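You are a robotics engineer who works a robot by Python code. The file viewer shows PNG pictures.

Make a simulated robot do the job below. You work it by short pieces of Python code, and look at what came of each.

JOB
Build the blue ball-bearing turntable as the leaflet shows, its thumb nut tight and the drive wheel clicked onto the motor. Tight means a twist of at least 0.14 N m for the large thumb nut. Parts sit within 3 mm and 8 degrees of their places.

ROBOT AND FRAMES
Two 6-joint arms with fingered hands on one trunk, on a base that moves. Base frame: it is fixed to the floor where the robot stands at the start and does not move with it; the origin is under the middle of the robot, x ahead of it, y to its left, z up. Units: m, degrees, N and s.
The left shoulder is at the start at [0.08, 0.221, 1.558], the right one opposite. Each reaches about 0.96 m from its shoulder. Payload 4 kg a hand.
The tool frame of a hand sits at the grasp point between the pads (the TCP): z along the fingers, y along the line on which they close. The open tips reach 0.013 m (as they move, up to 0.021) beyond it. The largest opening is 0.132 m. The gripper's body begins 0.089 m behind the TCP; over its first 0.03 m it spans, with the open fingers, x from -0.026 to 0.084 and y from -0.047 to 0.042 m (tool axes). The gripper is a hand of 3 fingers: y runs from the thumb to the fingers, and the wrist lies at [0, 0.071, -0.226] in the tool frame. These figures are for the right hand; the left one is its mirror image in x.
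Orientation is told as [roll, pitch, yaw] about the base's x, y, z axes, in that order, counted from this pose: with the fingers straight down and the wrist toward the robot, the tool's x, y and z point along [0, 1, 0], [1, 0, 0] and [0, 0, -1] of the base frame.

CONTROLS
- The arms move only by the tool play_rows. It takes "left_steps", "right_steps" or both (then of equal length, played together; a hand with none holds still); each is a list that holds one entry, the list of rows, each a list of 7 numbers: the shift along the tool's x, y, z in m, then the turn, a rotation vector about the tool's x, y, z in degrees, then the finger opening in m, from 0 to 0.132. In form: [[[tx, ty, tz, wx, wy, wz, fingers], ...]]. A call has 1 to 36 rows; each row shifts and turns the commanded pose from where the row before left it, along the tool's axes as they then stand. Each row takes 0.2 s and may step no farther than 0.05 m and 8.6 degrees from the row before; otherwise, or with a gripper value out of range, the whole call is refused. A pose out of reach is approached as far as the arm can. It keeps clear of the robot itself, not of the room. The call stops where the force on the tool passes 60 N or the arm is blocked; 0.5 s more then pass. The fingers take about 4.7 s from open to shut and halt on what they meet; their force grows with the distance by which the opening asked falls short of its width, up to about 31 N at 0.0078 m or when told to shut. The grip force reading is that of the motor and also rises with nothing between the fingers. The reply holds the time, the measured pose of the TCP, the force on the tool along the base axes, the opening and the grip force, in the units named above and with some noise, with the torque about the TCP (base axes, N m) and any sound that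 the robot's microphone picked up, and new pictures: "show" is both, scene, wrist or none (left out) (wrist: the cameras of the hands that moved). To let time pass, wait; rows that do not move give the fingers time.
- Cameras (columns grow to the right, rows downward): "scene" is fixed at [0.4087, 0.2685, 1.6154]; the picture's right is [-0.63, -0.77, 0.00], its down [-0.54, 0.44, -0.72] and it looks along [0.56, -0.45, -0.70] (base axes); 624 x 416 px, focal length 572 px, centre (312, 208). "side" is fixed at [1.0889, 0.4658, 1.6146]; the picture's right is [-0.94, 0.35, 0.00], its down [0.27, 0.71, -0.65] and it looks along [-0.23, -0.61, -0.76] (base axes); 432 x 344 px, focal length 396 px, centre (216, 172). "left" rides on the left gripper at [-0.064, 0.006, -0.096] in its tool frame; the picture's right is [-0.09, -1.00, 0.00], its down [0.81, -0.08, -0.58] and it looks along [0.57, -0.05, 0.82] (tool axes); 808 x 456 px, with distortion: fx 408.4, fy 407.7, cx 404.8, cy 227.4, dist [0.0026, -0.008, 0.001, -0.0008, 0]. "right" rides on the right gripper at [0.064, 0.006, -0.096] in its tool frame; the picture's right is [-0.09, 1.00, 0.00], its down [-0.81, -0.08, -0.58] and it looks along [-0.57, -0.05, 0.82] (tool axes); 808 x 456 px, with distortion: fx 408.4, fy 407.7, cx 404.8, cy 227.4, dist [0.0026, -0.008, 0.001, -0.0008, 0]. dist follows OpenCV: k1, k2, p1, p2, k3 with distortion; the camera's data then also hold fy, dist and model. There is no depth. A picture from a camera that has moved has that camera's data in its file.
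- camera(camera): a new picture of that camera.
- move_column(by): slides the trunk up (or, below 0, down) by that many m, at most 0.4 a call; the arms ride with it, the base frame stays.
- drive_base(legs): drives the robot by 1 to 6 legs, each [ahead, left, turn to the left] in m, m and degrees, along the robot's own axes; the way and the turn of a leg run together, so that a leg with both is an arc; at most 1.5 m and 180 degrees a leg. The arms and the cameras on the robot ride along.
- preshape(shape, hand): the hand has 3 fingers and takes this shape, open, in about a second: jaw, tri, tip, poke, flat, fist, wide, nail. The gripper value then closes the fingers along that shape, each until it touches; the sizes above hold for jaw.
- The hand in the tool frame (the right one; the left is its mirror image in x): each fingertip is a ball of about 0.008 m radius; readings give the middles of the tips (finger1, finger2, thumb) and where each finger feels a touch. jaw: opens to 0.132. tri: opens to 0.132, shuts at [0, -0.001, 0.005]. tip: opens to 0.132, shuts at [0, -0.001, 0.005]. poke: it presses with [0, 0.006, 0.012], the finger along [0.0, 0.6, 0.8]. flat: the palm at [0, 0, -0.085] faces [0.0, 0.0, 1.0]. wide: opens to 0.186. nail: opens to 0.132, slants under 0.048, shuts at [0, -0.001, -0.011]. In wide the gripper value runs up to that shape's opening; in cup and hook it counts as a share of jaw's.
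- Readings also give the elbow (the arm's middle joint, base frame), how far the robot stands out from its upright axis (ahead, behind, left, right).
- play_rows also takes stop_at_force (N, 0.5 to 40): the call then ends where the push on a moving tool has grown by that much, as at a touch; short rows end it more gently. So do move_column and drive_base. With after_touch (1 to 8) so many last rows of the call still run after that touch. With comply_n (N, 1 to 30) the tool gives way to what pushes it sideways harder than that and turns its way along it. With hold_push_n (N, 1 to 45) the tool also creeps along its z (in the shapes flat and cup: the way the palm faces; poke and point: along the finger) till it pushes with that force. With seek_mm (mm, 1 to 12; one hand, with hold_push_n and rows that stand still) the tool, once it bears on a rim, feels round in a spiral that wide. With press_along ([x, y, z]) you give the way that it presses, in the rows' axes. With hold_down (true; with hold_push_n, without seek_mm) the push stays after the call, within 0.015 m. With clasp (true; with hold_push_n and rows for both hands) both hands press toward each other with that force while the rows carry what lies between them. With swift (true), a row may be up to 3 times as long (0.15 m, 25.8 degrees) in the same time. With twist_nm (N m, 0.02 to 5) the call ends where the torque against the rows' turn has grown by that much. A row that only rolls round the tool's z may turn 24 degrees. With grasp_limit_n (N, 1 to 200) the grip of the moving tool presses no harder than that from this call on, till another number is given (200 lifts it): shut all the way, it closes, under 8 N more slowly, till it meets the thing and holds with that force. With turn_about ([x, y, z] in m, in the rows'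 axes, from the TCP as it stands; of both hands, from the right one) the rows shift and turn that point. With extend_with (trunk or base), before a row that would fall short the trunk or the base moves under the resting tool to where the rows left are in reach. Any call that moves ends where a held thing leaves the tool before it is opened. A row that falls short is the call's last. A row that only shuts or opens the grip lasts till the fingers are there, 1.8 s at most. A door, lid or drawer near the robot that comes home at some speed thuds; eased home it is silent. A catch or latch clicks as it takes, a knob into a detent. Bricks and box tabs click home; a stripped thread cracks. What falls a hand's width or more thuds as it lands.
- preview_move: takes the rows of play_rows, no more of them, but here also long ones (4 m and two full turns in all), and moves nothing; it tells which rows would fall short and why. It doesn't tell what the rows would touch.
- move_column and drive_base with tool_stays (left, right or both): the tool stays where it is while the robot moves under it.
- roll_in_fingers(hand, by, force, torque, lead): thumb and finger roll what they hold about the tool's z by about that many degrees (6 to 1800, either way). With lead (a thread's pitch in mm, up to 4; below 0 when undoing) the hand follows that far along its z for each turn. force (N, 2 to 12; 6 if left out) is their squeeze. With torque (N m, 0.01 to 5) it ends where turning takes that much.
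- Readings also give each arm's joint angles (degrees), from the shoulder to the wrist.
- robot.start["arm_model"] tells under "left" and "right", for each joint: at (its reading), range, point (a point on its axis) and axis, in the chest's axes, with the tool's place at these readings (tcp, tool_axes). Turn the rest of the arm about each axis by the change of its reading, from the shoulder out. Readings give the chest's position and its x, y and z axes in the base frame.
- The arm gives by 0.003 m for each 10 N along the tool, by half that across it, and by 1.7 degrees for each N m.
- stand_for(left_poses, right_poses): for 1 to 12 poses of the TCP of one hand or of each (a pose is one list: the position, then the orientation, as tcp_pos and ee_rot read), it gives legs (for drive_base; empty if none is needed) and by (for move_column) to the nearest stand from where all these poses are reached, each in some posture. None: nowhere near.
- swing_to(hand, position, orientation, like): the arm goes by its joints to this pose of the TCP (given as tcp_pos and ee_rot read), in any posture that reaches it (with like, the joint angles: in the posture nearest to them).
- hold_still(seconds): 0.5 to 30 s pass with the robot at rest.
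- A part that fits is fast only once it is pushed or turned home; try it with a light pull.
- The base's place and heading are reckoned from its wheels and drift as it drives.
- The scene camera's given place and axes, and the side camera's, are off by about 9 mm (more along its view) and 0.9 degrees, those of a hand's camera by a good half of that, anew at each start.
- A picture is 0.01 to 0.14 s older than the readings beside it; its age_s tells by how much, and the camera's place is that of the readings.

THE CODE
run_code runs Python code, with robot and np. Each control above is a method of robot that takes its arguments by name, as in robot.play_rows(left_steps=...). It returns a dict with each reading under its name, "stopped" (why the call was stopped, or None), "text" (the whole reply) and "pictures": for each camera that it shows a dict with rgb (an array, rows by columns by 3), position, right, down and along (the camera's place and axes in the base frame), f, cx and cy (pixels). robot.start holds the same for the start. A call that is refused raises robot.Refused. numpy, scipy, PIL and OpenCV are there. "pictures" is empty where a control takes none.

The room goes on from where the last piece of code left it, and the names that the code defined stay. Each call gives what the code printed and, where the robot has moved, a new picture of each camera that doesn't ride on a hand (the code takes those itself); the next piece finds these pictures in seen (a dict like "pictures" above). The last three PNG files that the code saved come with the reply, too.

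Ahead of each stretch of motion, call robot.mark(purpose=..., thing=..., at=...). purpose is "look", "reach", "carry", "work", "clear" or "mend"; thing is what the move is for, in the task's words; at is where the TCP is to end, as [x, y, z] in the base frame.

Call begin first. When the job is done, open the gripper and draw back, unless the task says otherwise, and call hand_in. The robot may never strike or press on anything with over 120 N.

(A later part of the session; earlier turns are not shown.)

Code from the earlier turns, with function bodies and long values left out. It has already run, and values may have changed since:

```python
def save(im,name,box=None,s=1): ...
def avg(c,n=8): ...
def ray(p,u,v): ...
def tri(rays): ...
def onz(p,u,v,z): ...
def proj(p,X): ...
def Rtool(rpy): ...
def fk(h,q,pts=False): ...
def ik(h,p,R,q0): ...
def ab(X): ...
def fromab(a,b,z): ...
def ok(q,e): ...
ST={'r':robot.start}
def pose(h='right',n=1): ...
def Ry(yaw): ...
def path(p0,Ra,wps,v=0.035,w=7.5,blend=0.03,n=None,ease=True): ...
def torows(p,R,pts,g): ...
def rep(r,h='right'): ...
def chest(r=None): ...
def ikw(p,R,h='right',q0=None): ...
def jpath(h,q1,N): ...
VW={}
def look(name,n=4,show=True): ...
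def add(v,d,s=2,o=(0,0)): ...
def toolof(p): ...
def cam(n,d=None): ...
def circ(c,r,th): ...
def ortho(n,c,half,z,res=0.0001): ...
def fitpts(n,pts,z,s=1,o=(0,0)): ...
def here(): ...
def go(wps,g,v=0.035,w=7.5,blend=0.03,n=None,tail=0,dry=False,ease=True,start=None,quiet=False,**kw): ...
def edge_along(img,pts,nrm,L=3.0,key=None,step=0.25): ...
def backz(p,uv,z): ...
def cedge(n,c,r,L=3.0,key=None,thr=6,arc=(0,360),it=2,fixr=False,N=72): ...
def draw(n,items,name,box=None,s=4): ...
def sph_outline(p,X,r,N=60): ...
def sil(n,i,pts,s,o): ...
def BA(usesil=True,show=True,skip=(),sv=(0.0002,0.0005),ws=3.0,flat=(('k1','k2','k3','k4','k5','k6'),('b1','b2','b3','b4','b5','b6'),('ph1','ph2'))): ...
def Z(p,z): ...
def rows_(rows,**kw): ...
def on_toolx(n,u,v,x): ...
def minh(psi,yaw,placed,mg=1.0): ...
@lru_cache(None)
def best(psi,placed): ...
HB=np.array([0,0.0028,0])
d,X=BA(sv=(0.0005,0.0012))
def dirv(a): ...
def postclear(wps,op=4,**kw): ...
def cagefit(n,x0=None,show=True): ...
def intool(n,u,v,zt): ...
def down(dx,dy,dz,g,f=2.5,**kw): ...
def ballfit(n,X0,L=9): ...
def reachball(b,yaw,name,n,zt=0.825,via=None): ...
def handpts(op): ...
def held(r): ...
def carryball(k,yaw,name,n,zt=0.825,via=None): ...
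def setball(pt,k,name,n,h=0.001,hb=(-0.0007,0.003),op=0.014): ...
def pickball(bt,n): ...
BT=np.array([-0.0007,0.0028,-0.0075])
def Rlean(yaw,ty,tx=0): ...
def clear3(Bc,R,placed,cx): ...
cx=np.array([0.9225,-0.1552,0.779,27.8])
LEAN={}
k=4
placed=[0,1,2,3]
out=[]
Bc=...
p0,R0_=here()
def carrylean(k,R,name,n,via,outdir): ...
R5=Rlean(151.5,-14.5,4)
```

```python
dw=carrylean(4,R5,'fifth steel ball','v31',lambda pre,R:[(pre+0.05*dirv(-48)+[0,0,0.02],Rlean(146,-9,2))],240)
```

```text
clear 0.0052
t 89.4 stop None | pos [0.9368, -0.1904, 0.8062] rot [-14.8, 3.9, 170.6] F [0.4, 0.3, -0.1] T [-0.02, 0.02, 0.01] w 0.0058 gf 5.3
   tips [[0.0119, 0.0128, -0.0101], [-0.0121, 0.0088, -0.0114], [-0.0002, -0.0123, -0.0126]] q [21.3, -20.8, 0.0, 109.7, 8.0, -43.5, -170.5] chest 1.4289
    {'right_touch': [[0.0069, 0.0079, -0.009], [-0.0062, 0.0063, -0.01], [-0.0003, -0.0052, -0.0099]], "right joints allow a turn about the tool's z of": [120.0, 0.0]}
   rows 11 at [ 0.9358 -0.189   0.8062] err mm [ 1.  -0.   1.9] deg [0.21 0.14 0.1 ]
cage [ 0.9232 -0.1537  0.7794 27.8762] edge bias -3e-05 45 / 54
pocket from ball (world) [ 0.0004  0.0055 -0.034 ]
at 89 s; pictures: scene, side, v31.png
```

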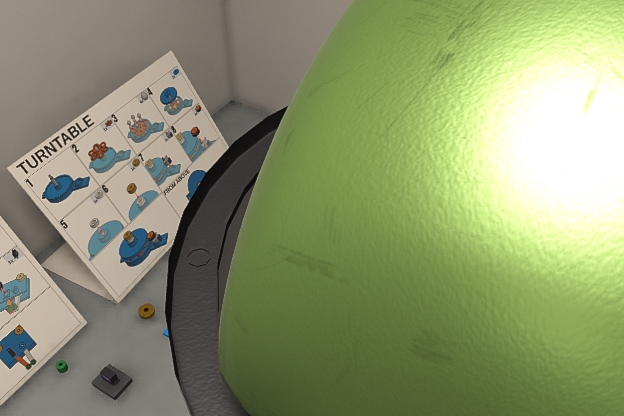

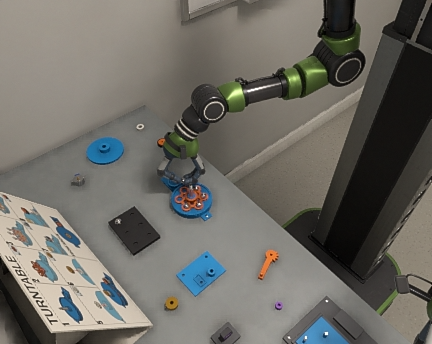

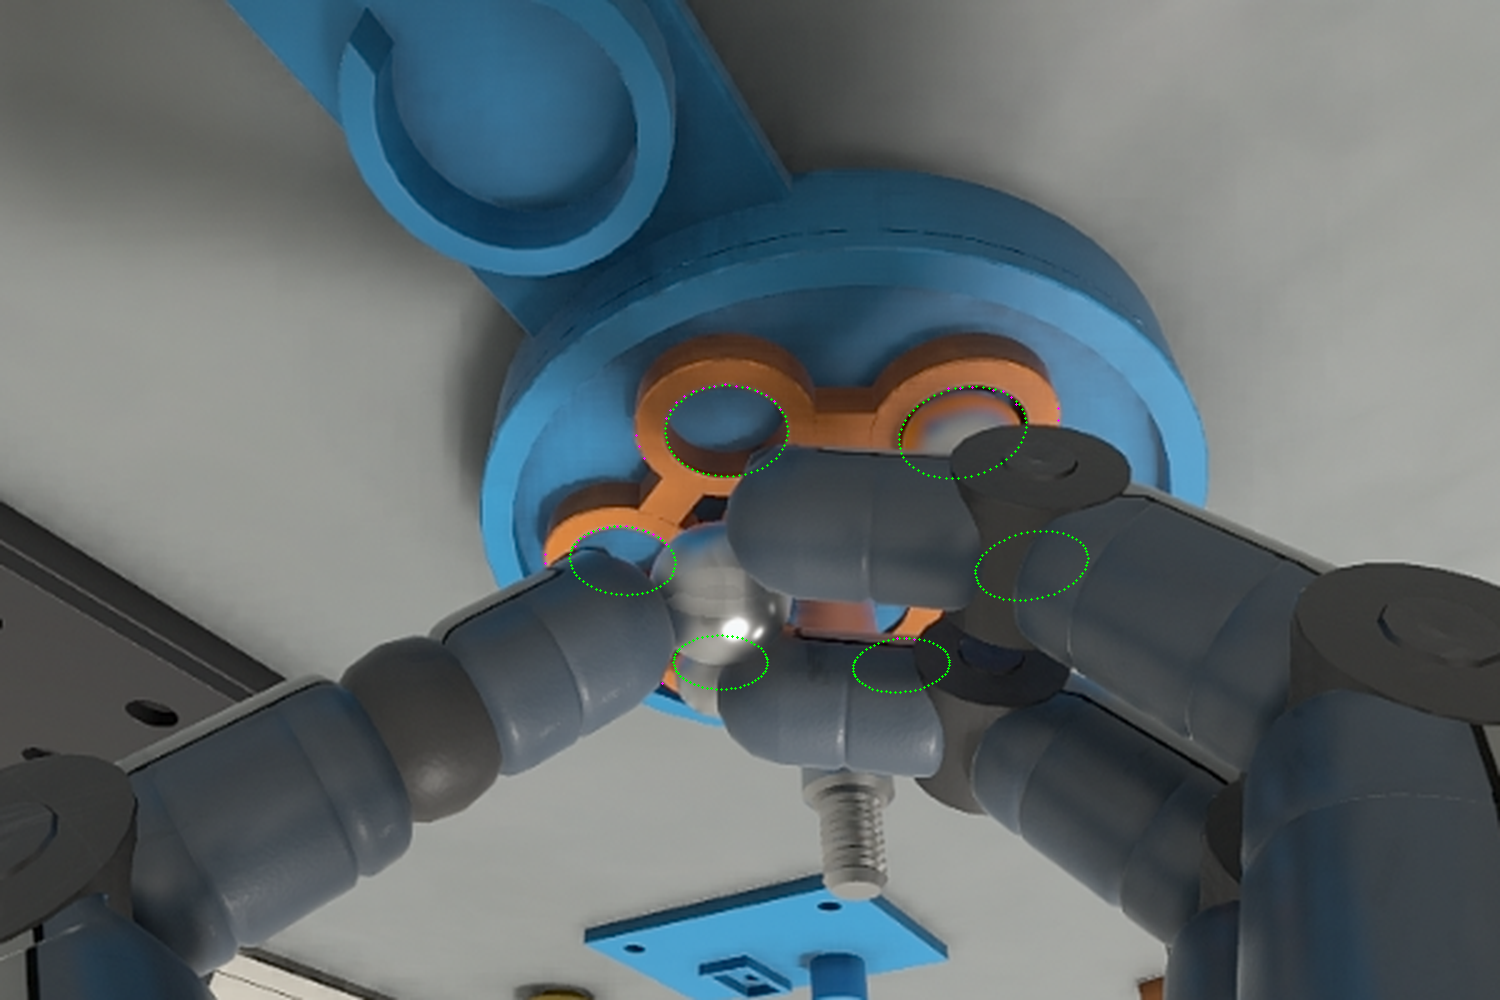

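```python
def leandown(k,n0,n,bt,h=0.012):
    x,cs=cagefit(n0,show=False);t,R=toolof(VW[n0]);d=R.T@(cs[k]+[0,0,h]-(t+R@bt))
    r=rows_([list(d*w)+[0,0,0,0.0] for w in (0.2,0.22,0.22,0.2,0.11,0.05)],stop_at_force=2.5)
    look(n,show=False);x,cs=cagefit(n);t,R=toolof(VW[n]);d=cs[k]-(t+R@bt);print('pocket from ball (world)',d);return d
bt5=intool('v31',428.8,238,-0.0073);print(bt5)
dw=leandown(4,'v31','v32',bt5)
```

```text
[ 0.0003  0.003  -0.0073]
cage [ 0.9232 -0.1537  0.7794 27.8762] edge bias -3e-05 45 / 54
t 90.9 stop None | pos [0.9367, -0.1854, 0.7843] rot [-14.8, 3.9, 170.6] F [-0.5, -0.4, -0.6] T [-0.02, -0.04, 0.0] w 0.0058 gf 5.4
   tips [[0.0119, 0.0128, -0.0101], [-0.0121, 0.0088, -0.0114], [-0.0002, -0.0123, -0.0126]] q [19.8, -20.2, 0.0, 105.5, 7.0, -39.8, -169.0] chest 1.4289
    {'right_touch': [[0.007, 0.0084, -0.0093], [-0.0063, 0.0058, -0.0099], [-0.0006, -0.0048, -0.0096]], "right joints allow a turn about the tool's z of": [130.0, 0.0]}
   at [ 0.935  -0.1827  0.7841]
cage [ 0.9215 -0.1551  0.7811 28.1123] edge bias -5e-05 20 / 23
pocket from ball (world) [ 0.     -0.0013 -0.0097]
at 91 s; pictures: scene, side, v32.png
```

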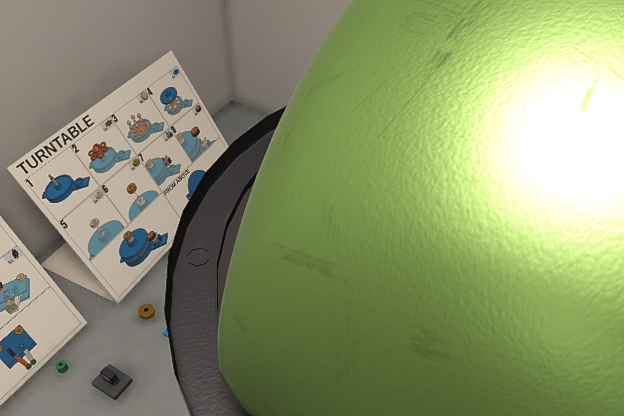

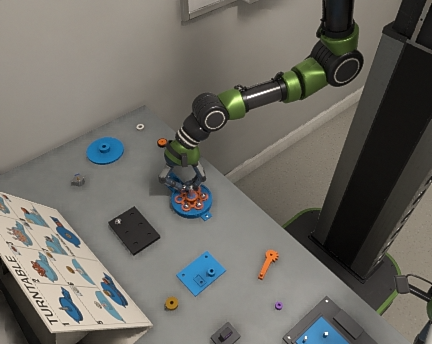

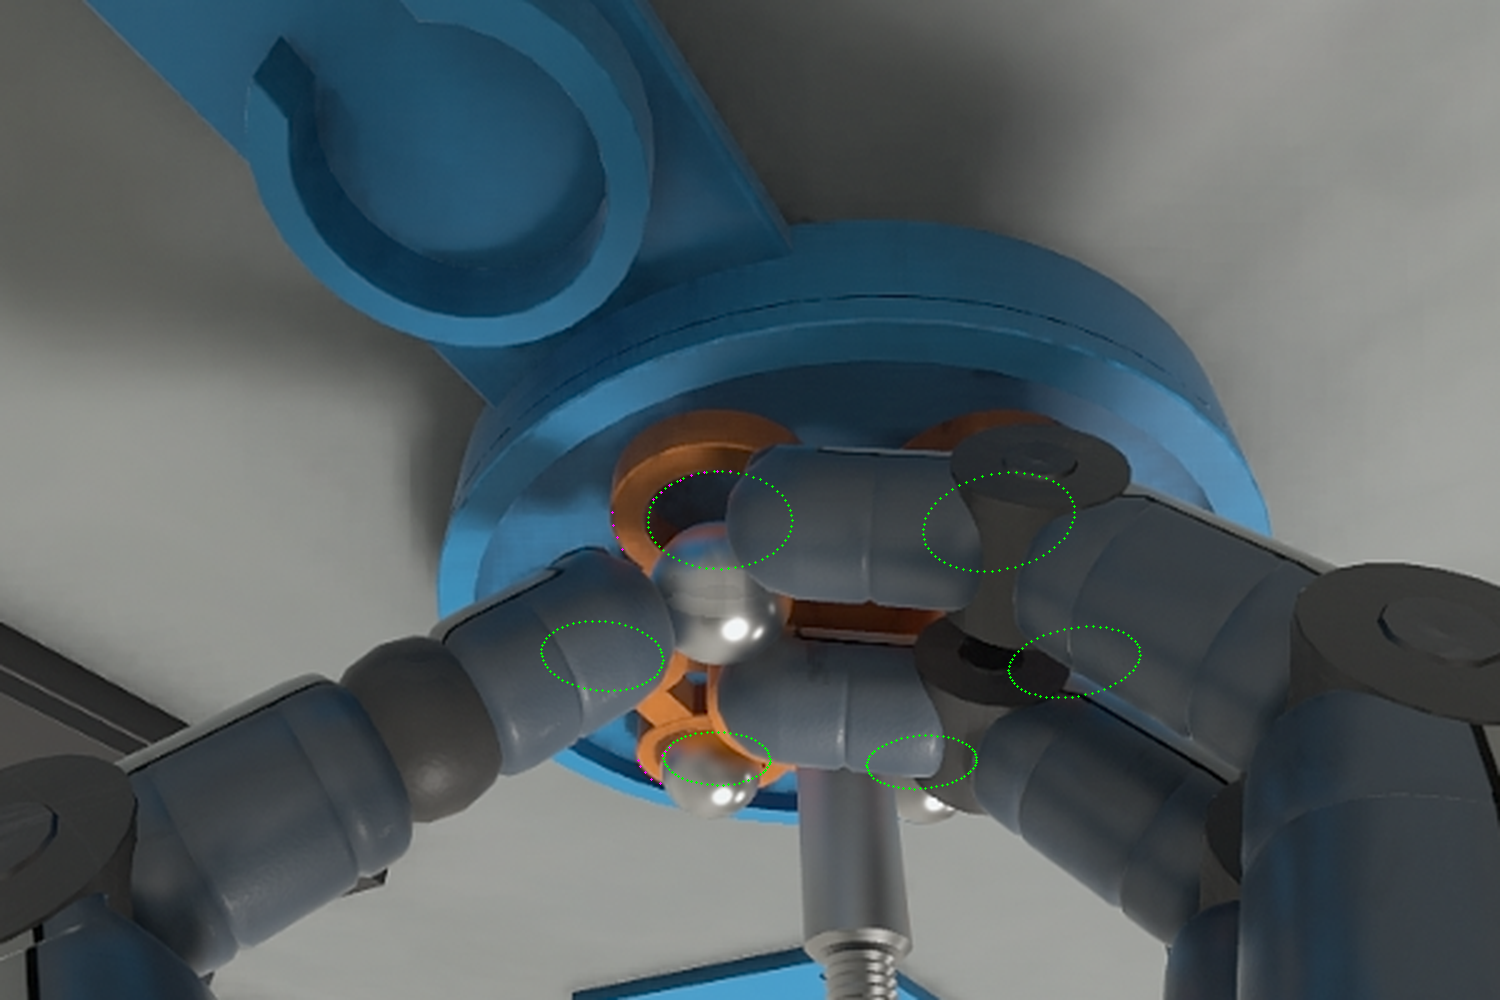

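```python
p,_=here();robot.mark(purpose='clear',thing='fifth steel ball',at=list(Z(p,0.82)))
r=rows_([[0,0,0,0,0,0,0.014]]);v=look('v33')
```

```text
t 91.8 stop None | pos [0.9365, -0.1854, 0.7843] rot [-14.8, 3.9, 170.6] F [0.9, 0.2, 0.1] T [-0.01, -0.01, 0.0] w 0.013 gf 0.0
   tips [[0.0112, 0.015, -0.01], [-0.0123, 0.0141, -0.0113], [0.0005, -0.0145, -0.0118]] q [19.8, -20.3, 0.0, 105.5, 7.0, -39.8, -169.0] chest 1.4289
    {'left_mean force': [0.21, -0.04, 0.21], 'right_mean force': [0.16, 0.13, 0.19], "right joints allow a turn about the tool's z of": [130.0, 0.0]}
   at [ 0.9348 -0.1827  0.7841]
at 92 s; pictures: scene, side, v33.png
```

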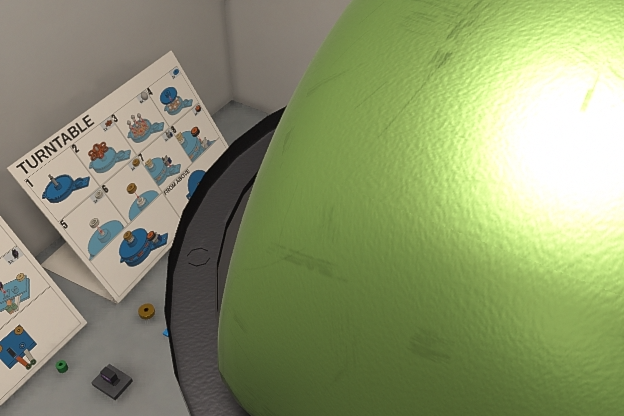

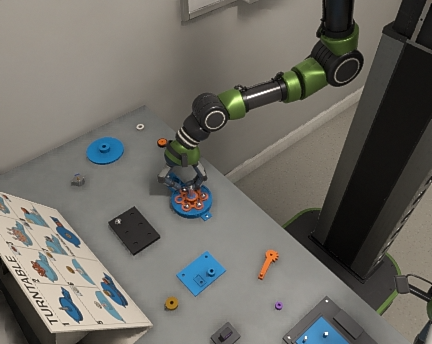

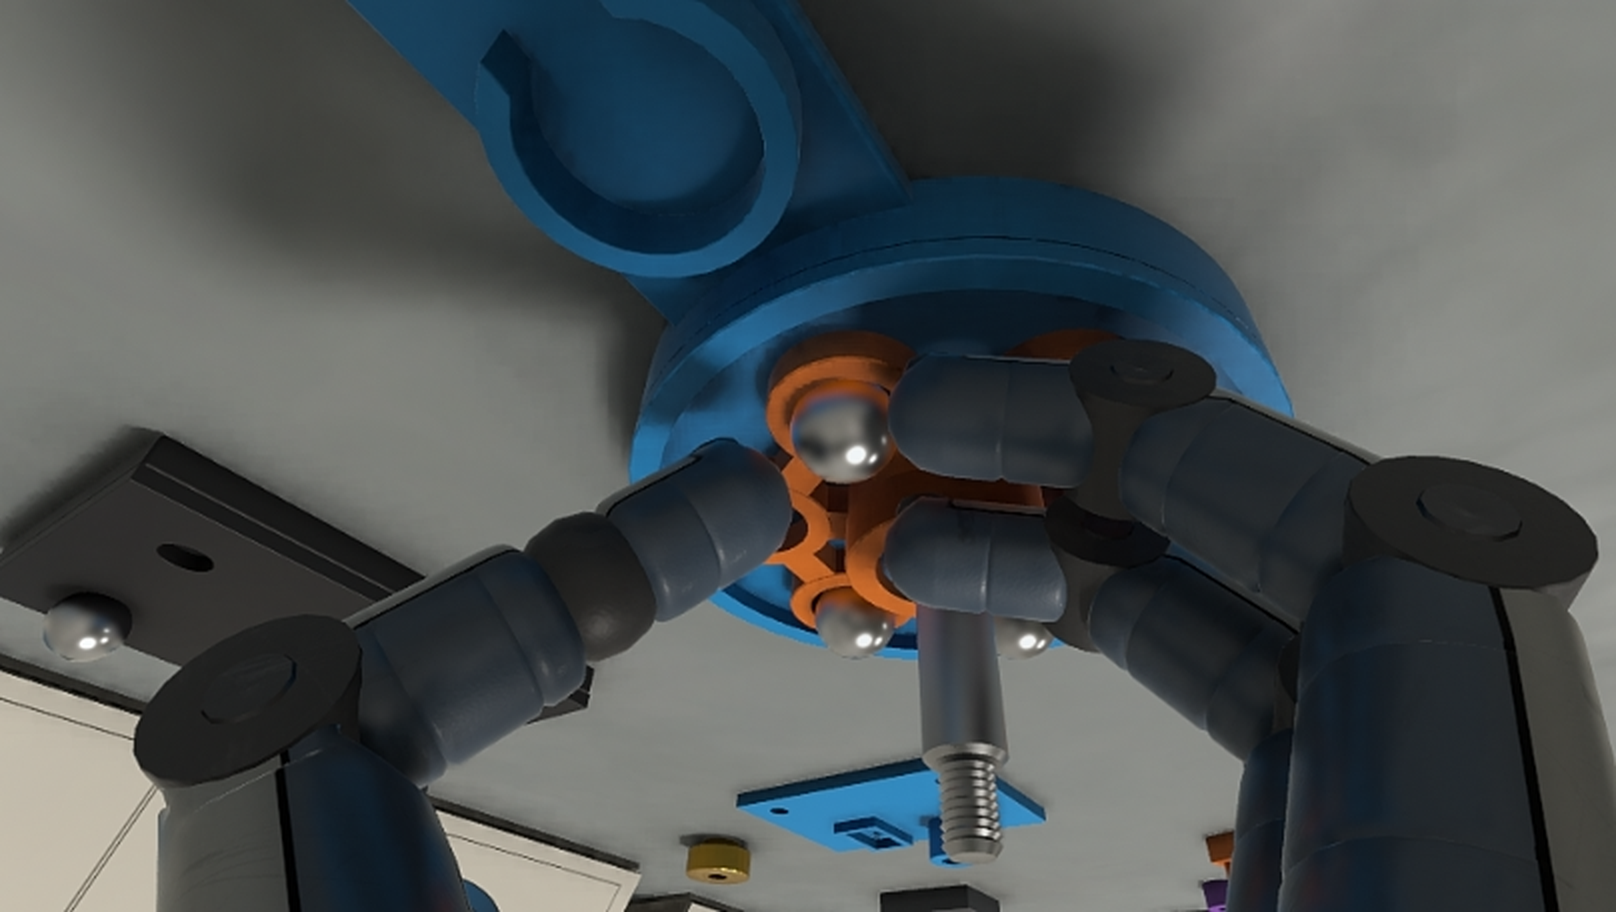

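```python
p,R=here();Rg=Ry(88);pb=X['b1']-Rg@HB
p1=p+[0,0,0.022]+0.009*dirv(265)
wps=[(p1,Rlean(149.5,-14,4)),(p1+0.05*dirv(-48)+[0,0,0.02],Rlean(141,-8,2)),(Z(pb,0.82),Rg),(Z(pb,0.794),Rg)]
print(postclear(wps,op=4),postclear([(p+[0,0,0.001],R)],op=4))
robot.mark(purpose='reach',thing='sixth steel ball',at=list(Z(pb,0.771)))
r=go(wps,[0.014]*5+[0.022],v=0.025);look('v34',show=False);bt=ballfit('v34',X['b1'])
```

```text
0.0013 0.0008
t 95.1 stop None | pos [1.1228, -0.1541, 0.7915] rot [0.0, 0.2, 107.8] F [-0.1, 0.7, -0.1] T [0.03, 0.03, 0.0] w 0.0222 gf 0.0
   tips [[0.0124, 0.0189, -0.0111], [-0.0121, 0.0191, -0.0112], [-0.0001, -0.0196, -0.0119]] q [4.1, 23.9, 0.0, 58.6, -40.5, -83.0, -86.4] chest 1.4277
    {"right joints allow a turn about the tool's z of": [70.0, -70.0]}
   rows 14 at [ 1.1223 -0.1519  0.7913] err mm [ 0.3  0.5 -2.7] deg [-0.07 -0.14  0.02]
ball [ 1.1214 -0.1497  0.7784] 30 31 tool [0.0002 0.0024 0.013 ]
at 95 s; pictures: scene, side, v34.png
```

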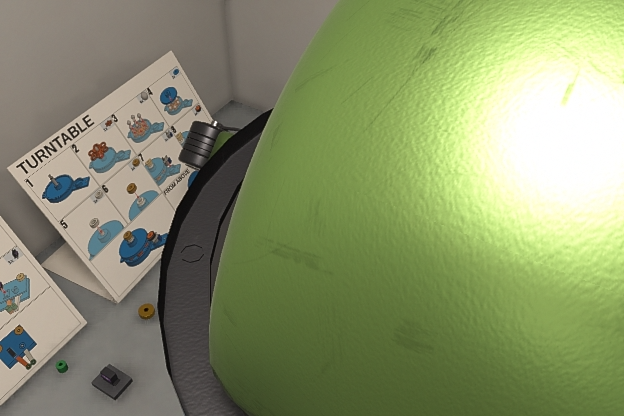

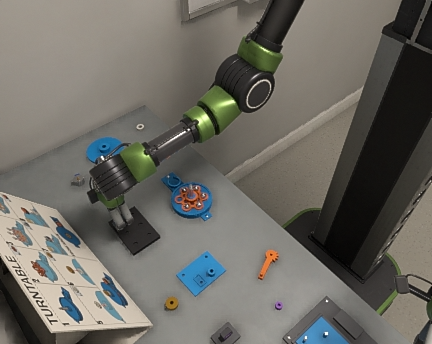

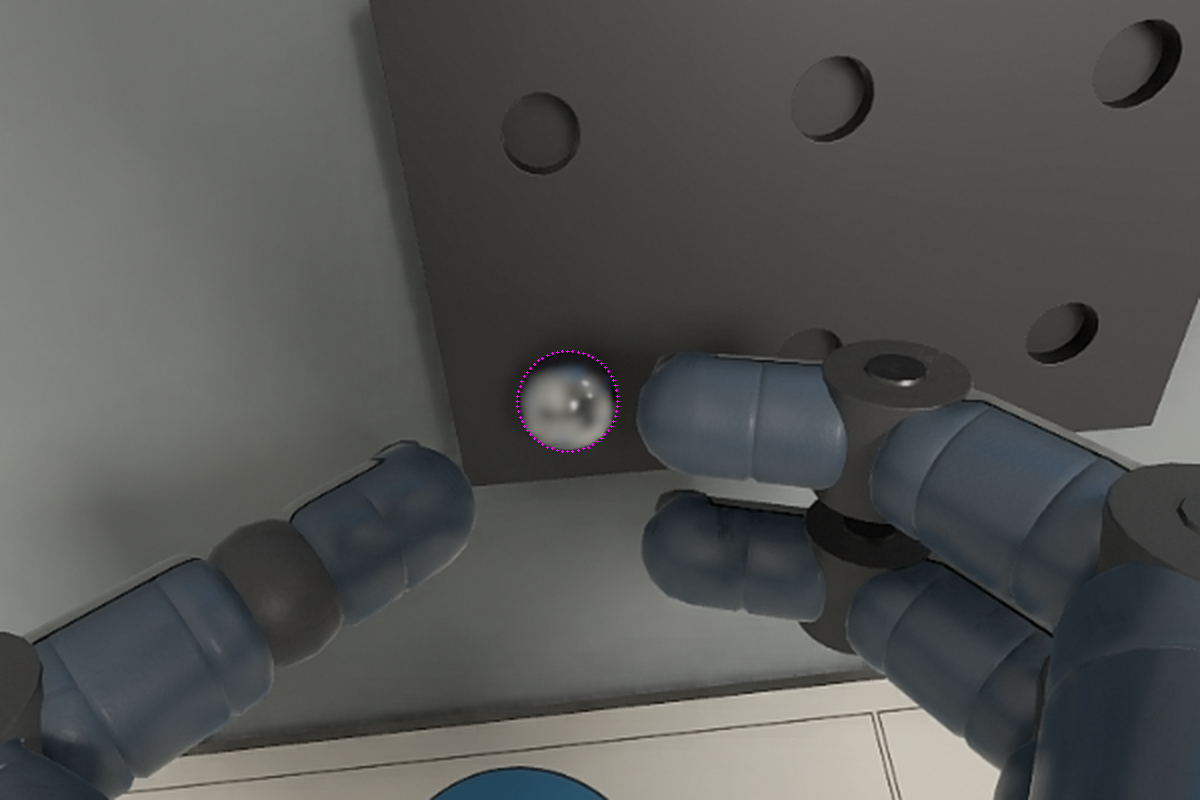

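```python
post=np.array([0.9227,-0.1552,0.834])
pickball(bt,'v35');assert held(ST['r'])
R6=Rlean(75,12,-4)
dw=carrylean(5,R6,'sixth steel ball','v36',lambda pre,R:[(pre+0.04*dirv(-20)+[0,0,0.014],Rlean(78,10,-4))],-20)
```

```text
t 96.6 stop None | pos [1.1217, -0.1547, 0.7712] rot [-0.1, 0.2, 107.8] F [0.0, 0.7, 0.0] T [0.03, -0.03, -0.02] w 0.0222 gf 0.1
   tips [[0.0124, 0.0189, -0.0111], [-0.0121, 0.0191, -0.0112], [-0.0001, -0.0196, -0.0119]] q [4.2, 24.8, 0.0, 53.7, -40.9, -79.9, -83.9] chest 1.4277
    {"right joints allow a turn about the tool's z of": [50.0, -70.0]}
   at [ 1.123  -0.1532  0.7727]
ball [ 1.1228 -0.1495  0.7783] 28 29 tool [-0.001   0.0035 -0.0056]
Traceback (most recent call last):
  File "code60", line 3, in <module>
    pickball(bt,'v35');assert held(ST['r'])
    ~~~~~~~~^^^^^^^^^^
  File "code49", line 5, in pickball
    assert abs(b2[0])<0.003 and abs(b2[1]-0.0028)<0.003 and b2[2]<-0.0058
           ^^^^^^^^^^^^^^^^^^^^^^^^^^^^^^^^^^^^^^^^^^^^^^^^^^^^^^^^^^^^^^
AssertionError
at 97 s; pictures: scene, side, v35a.png
```

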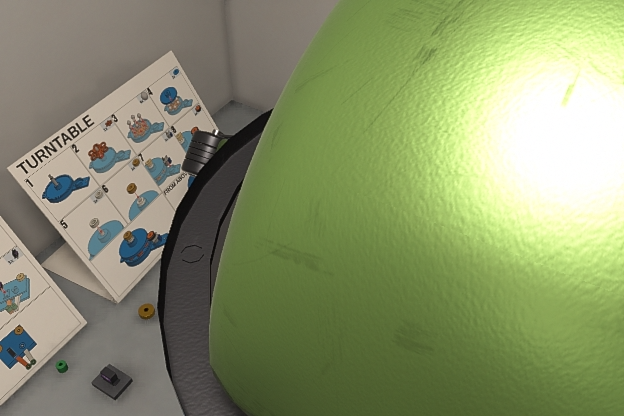

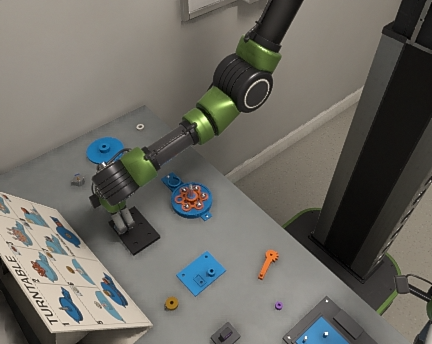

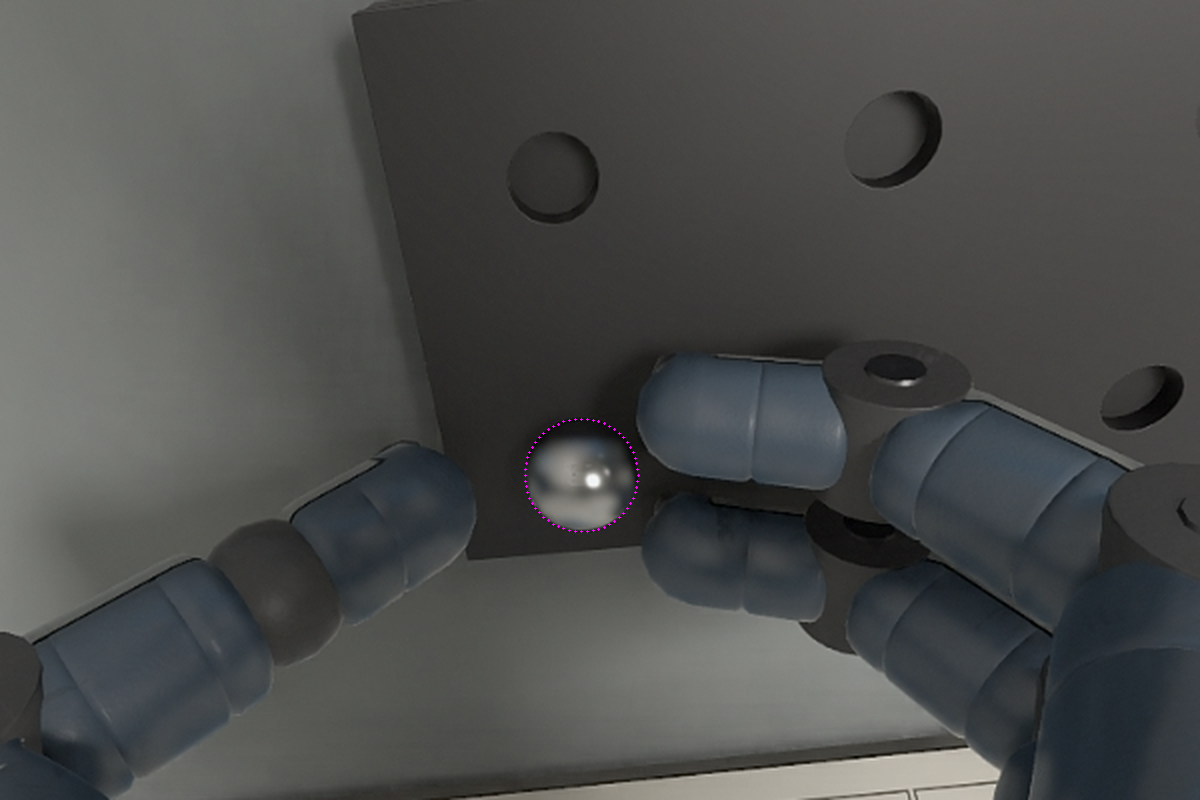

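```python
r=rows_([[0,0,0.0006,0,0,0,0.0],[0,0,0,0,0,0,0.0]]+[[0,0,0,0,0,0,0.0]]*2,grasp_limit_n=5);assert held(r)
R6=Rlean(75,12,-4)
dw=carrylean(5,R6,'sixth steel ball','v36',lambda pre,R:[(pre+0.04*dirv(-20)+[0,0,0.014],Rlean(78,10,-4))],-20)
```

```text
t 98.3 stop None | pos [1.1215, -0.1549, 0.7711] rot [-0.1, 0.2, 107.8] F [0.6, 0.0, -0.2] T [0.0, 0.0, -0.03] w 0.0058 gf 3.5
   tips [[0.0116, 0.0097, -0.0109], [-0.0117, 0.0112, -0.0102], [0.0002, -0.0112, -0.0123]] q [4.2, 24.8, 0.0, 53.6, -40.9, -79.8, -83.8] chest 1.4277
    {'left_mean force': [-0.25, -0.41, -0.16], 'right_mean force': [-0.32, 0.12, 0.0], 'right_touch': [[0.0068, 0.0067, -0.009], [-0.0069, 0.0073, -0.0064], [-0.0002, -0.005, -0.0097]], "right joints allow a turn about the tool's z of": [50.0, -70.0]}
   at [ 1.1217 -0.1524  0.7716]
clear 0.0079
t 100.8 stop None | pos [0.9543, -0.1669, 0.8053] rot [11.9, -3.8, 94.6] F [-0.1, 0.7, -0.4] T [0.04, 0.01, 0.01] w 0.0049 gf 3.5
   tips [[0.0116, 0.0097, -0.0109], [-0.0125, 0.0122, -0.0095], [0.0002, -0.0112, -0.0123]] q [3.3, 5.4, 0.0, 86.3, -34.8, -107.6, -88.5] chest 1.4276
    {'right_touch': [[0.0059, 0.0066, -0.0077], [-0.007, 0.0077, -0.0061], [0.0, -0.0048, -0.0092]], "right joints allow a turn about the tool's z of": [10.0, -80.0]}
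   rows 10 at [ 0.9563 -0.1665  0.8046] err mm [ 0.7 -1.9  0.4] deg [-0.11 -0.09  0.31]
cage [ 0.9236 -0.1553  0.7782 28.8531] edge bias 4e-05 72 / 92
pocket from ball (world) [-0.0034  0.0023 -0.0337]
at 101 s; pictures: scene, side, v36.png
```

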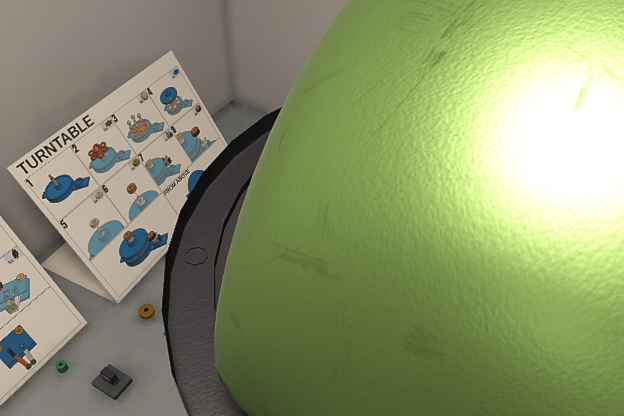

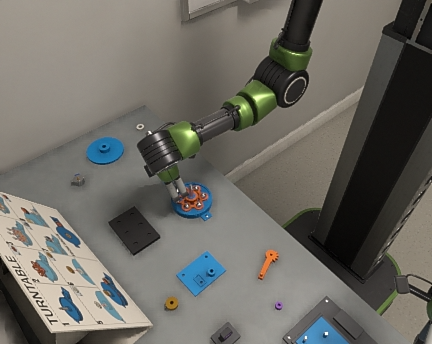

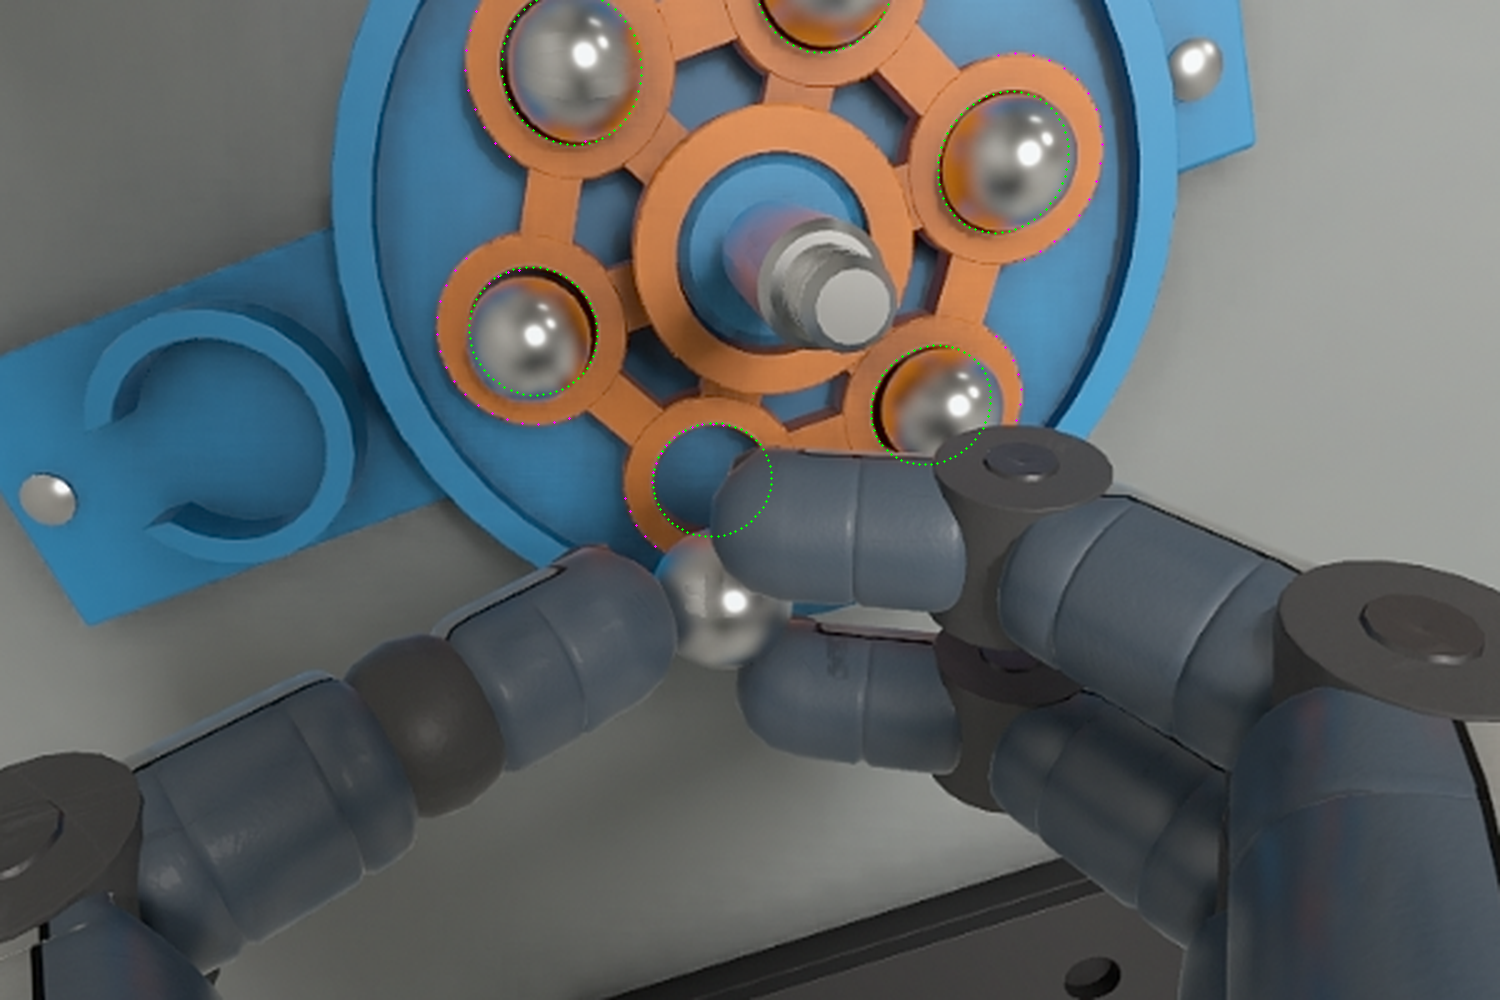

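```python
bt6=intool('v36',429.6,241,-0.007);print(bt6)
dw=leandown(5,'v36','v37',bt6)
assert np.linalg.norm(dw[:2])<0.002 and dw[2]>-0.015
p,_=here();robot.mark(purpose='clear',thing='sixth steel ball',at=list(Z(p,0.82)))
r=rows_([[0,0,0,0,0,0,0.014]]);v=look('v38')
```

```text
[-0.001   0.0031 -0.007 ]
cage [ 0.9236 -0.1553  0.7782 28.8531] edge bias 4e-05 72 / 92
t 102.5 stop None | pos [0.9522, -0.1657, 0.7833] rot [12.0, -3.8, 94.6] F [-0.4, 1.1, 0.5] T [-0.01, -0.02, 0.0] w 0.0049 gf 4.1
   tips [[0.0116, 0.0097, -0.0109], [-0.0125, 0.0122, -0.0095], [0.0002, -0.0112, -0.0123]] q [2.8, 5.4, 0.0, 82.7, -34.1, -105.0, -86.0] chest 1.4276
    {'right_touch': [[0.0066, 0.0055, -0.007], [-0.0072, 0.0073, -0.0056], [-0.0003, -0.0056, -0.0085]], "right joints allow a turn about the tool's z of": [20.0, -80.0]}
   at [ 0.9522 -0.164   0.7838]
cage [ 0.9234 -0.1555  0.7789 28.7463] edge bias 0.00017 60 / 68
pocket from ball (world) [ 0.0003 -0.0007 -0.0117]
t 103.5 stop None | pos [0.9523, -0.1656, 0.7834] rot [12.0, -3.8, 94.6] F [-0.1, 0.1, 0.2] T [-0.02, 0.04, -0.01] w 0.0123 gf 0.1
   tips [[0.0126, 0.014, -0.0099], [-0.0124, 0.0151, -0.01], [-0.0001, -0.0154, -0.0107]] q [2.7, 5.4, 0.0, 82.7, -34.1, -105.0, -86.0] chest 1.4276
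    {'left_mean force': [-0.18, 0.16, 0.09], 'right_mean force': [-0.16, -0.04, -0.09], "right joints allow a turn about the tool's z of": [20.0, -80.0]}
   at [ 0.9523 -0.1639  0.7838]
at 104 s; pictures: scene, side, v37.png, v38.png
```

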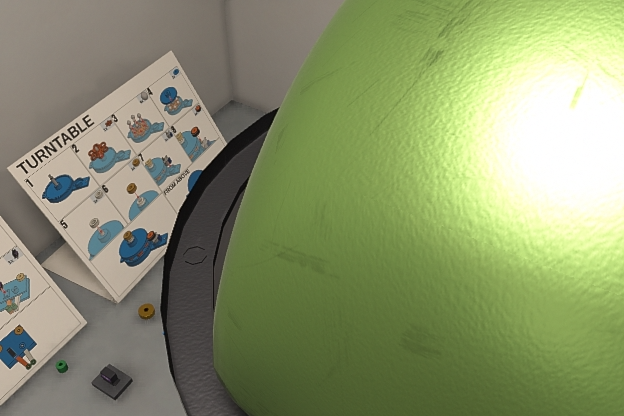

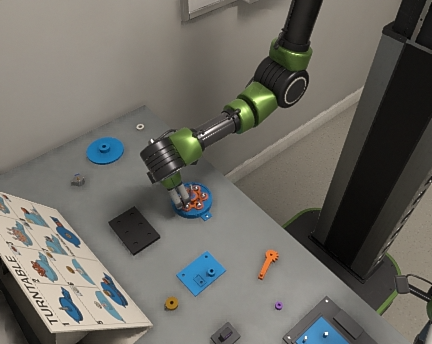

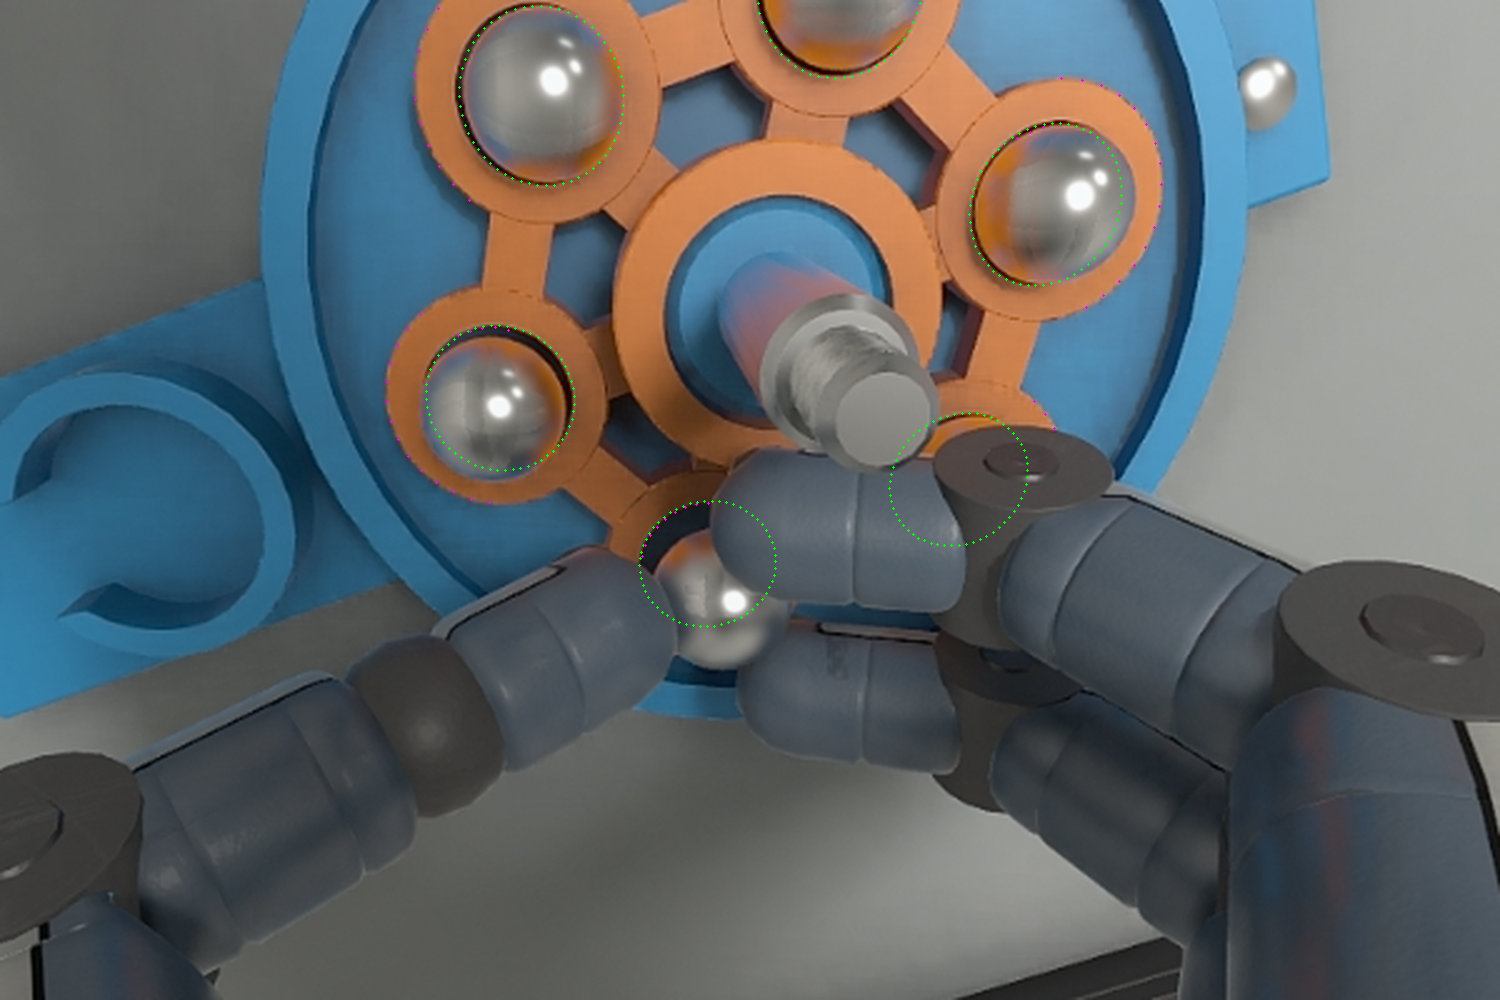

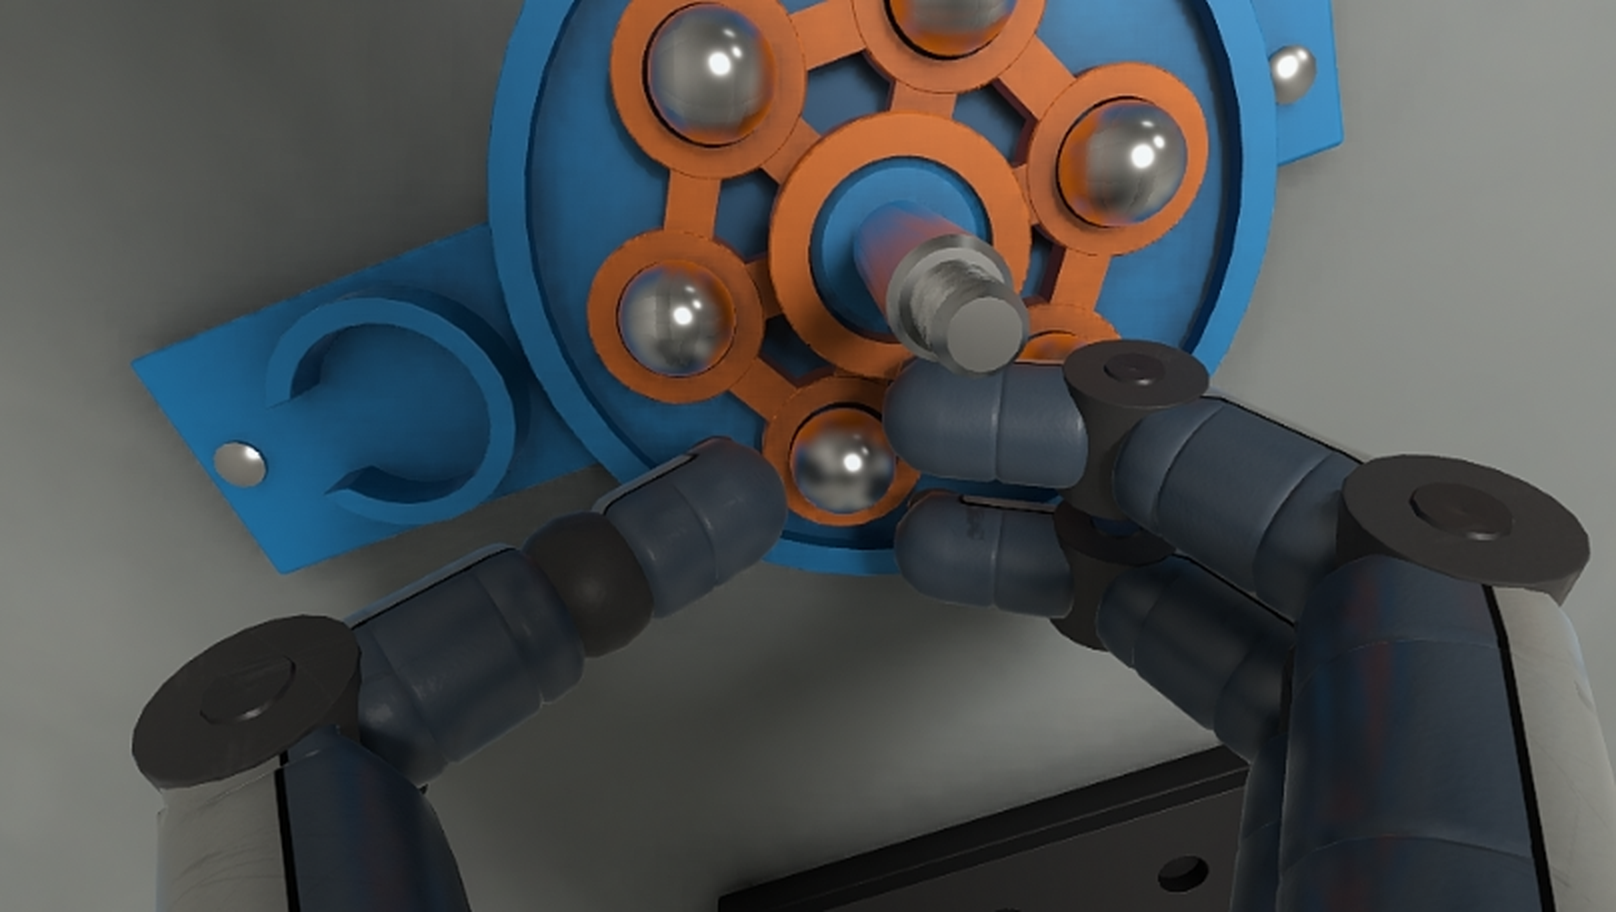

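```python
D2=avg('side',3)
p,R=here();pl_=np.array([1.106,-0.423,0.782]);Rg=Ry(105)
p1=p+[0,0,0.022]+0.009*dirv(-25)
wps=[(p1,Rlean(76,11,-4)),(p1+0.05*dirv(-55)+[0,0,0.025],Rlean(84,8,-3)),(Z(pl_,0.845),Rg),(Z(pl_,0.825),Rg)]
print(postclear(wps,op=4),postclear([(p+[0,0,0.001],R)],op=4))
robot.mark(purpose='reach',thing='blue platter',at=list(Z(pl_,0.768)))
r=go(wps,[0.014]*4+[0.04],v=0.032);v=look('v39')
```

```text
0.0057 0.0052
t 106.6 stop None | pos [1.1045, -0.4245, 0.8247] rot [0.2, 0.0, 124.3] F [0.6, -0.5, 0.6] T [-0.01, 0.03, -0.01] w 0.0394 gf 0.1
   tips [[0.0114, 0.0275, -0.0111], [-0.0122, 0.0287, -0.0102], [0.0004, -0.0285, -0.0121]] q [36.4, 16.4, 0.0, 75.4, -27.7, -61.8, -134.0] chest 1.428
    {"right joints allow a turn about the tool's z of": [320.0, -20.0]}
   rows 13 at [ 1.1048 -0.423   0.8262] err mm [-1.2 -0.   1.2] deg [-0.07  0.15 -0.41]
at 107 s; pictures: scene, side, v39.png
```

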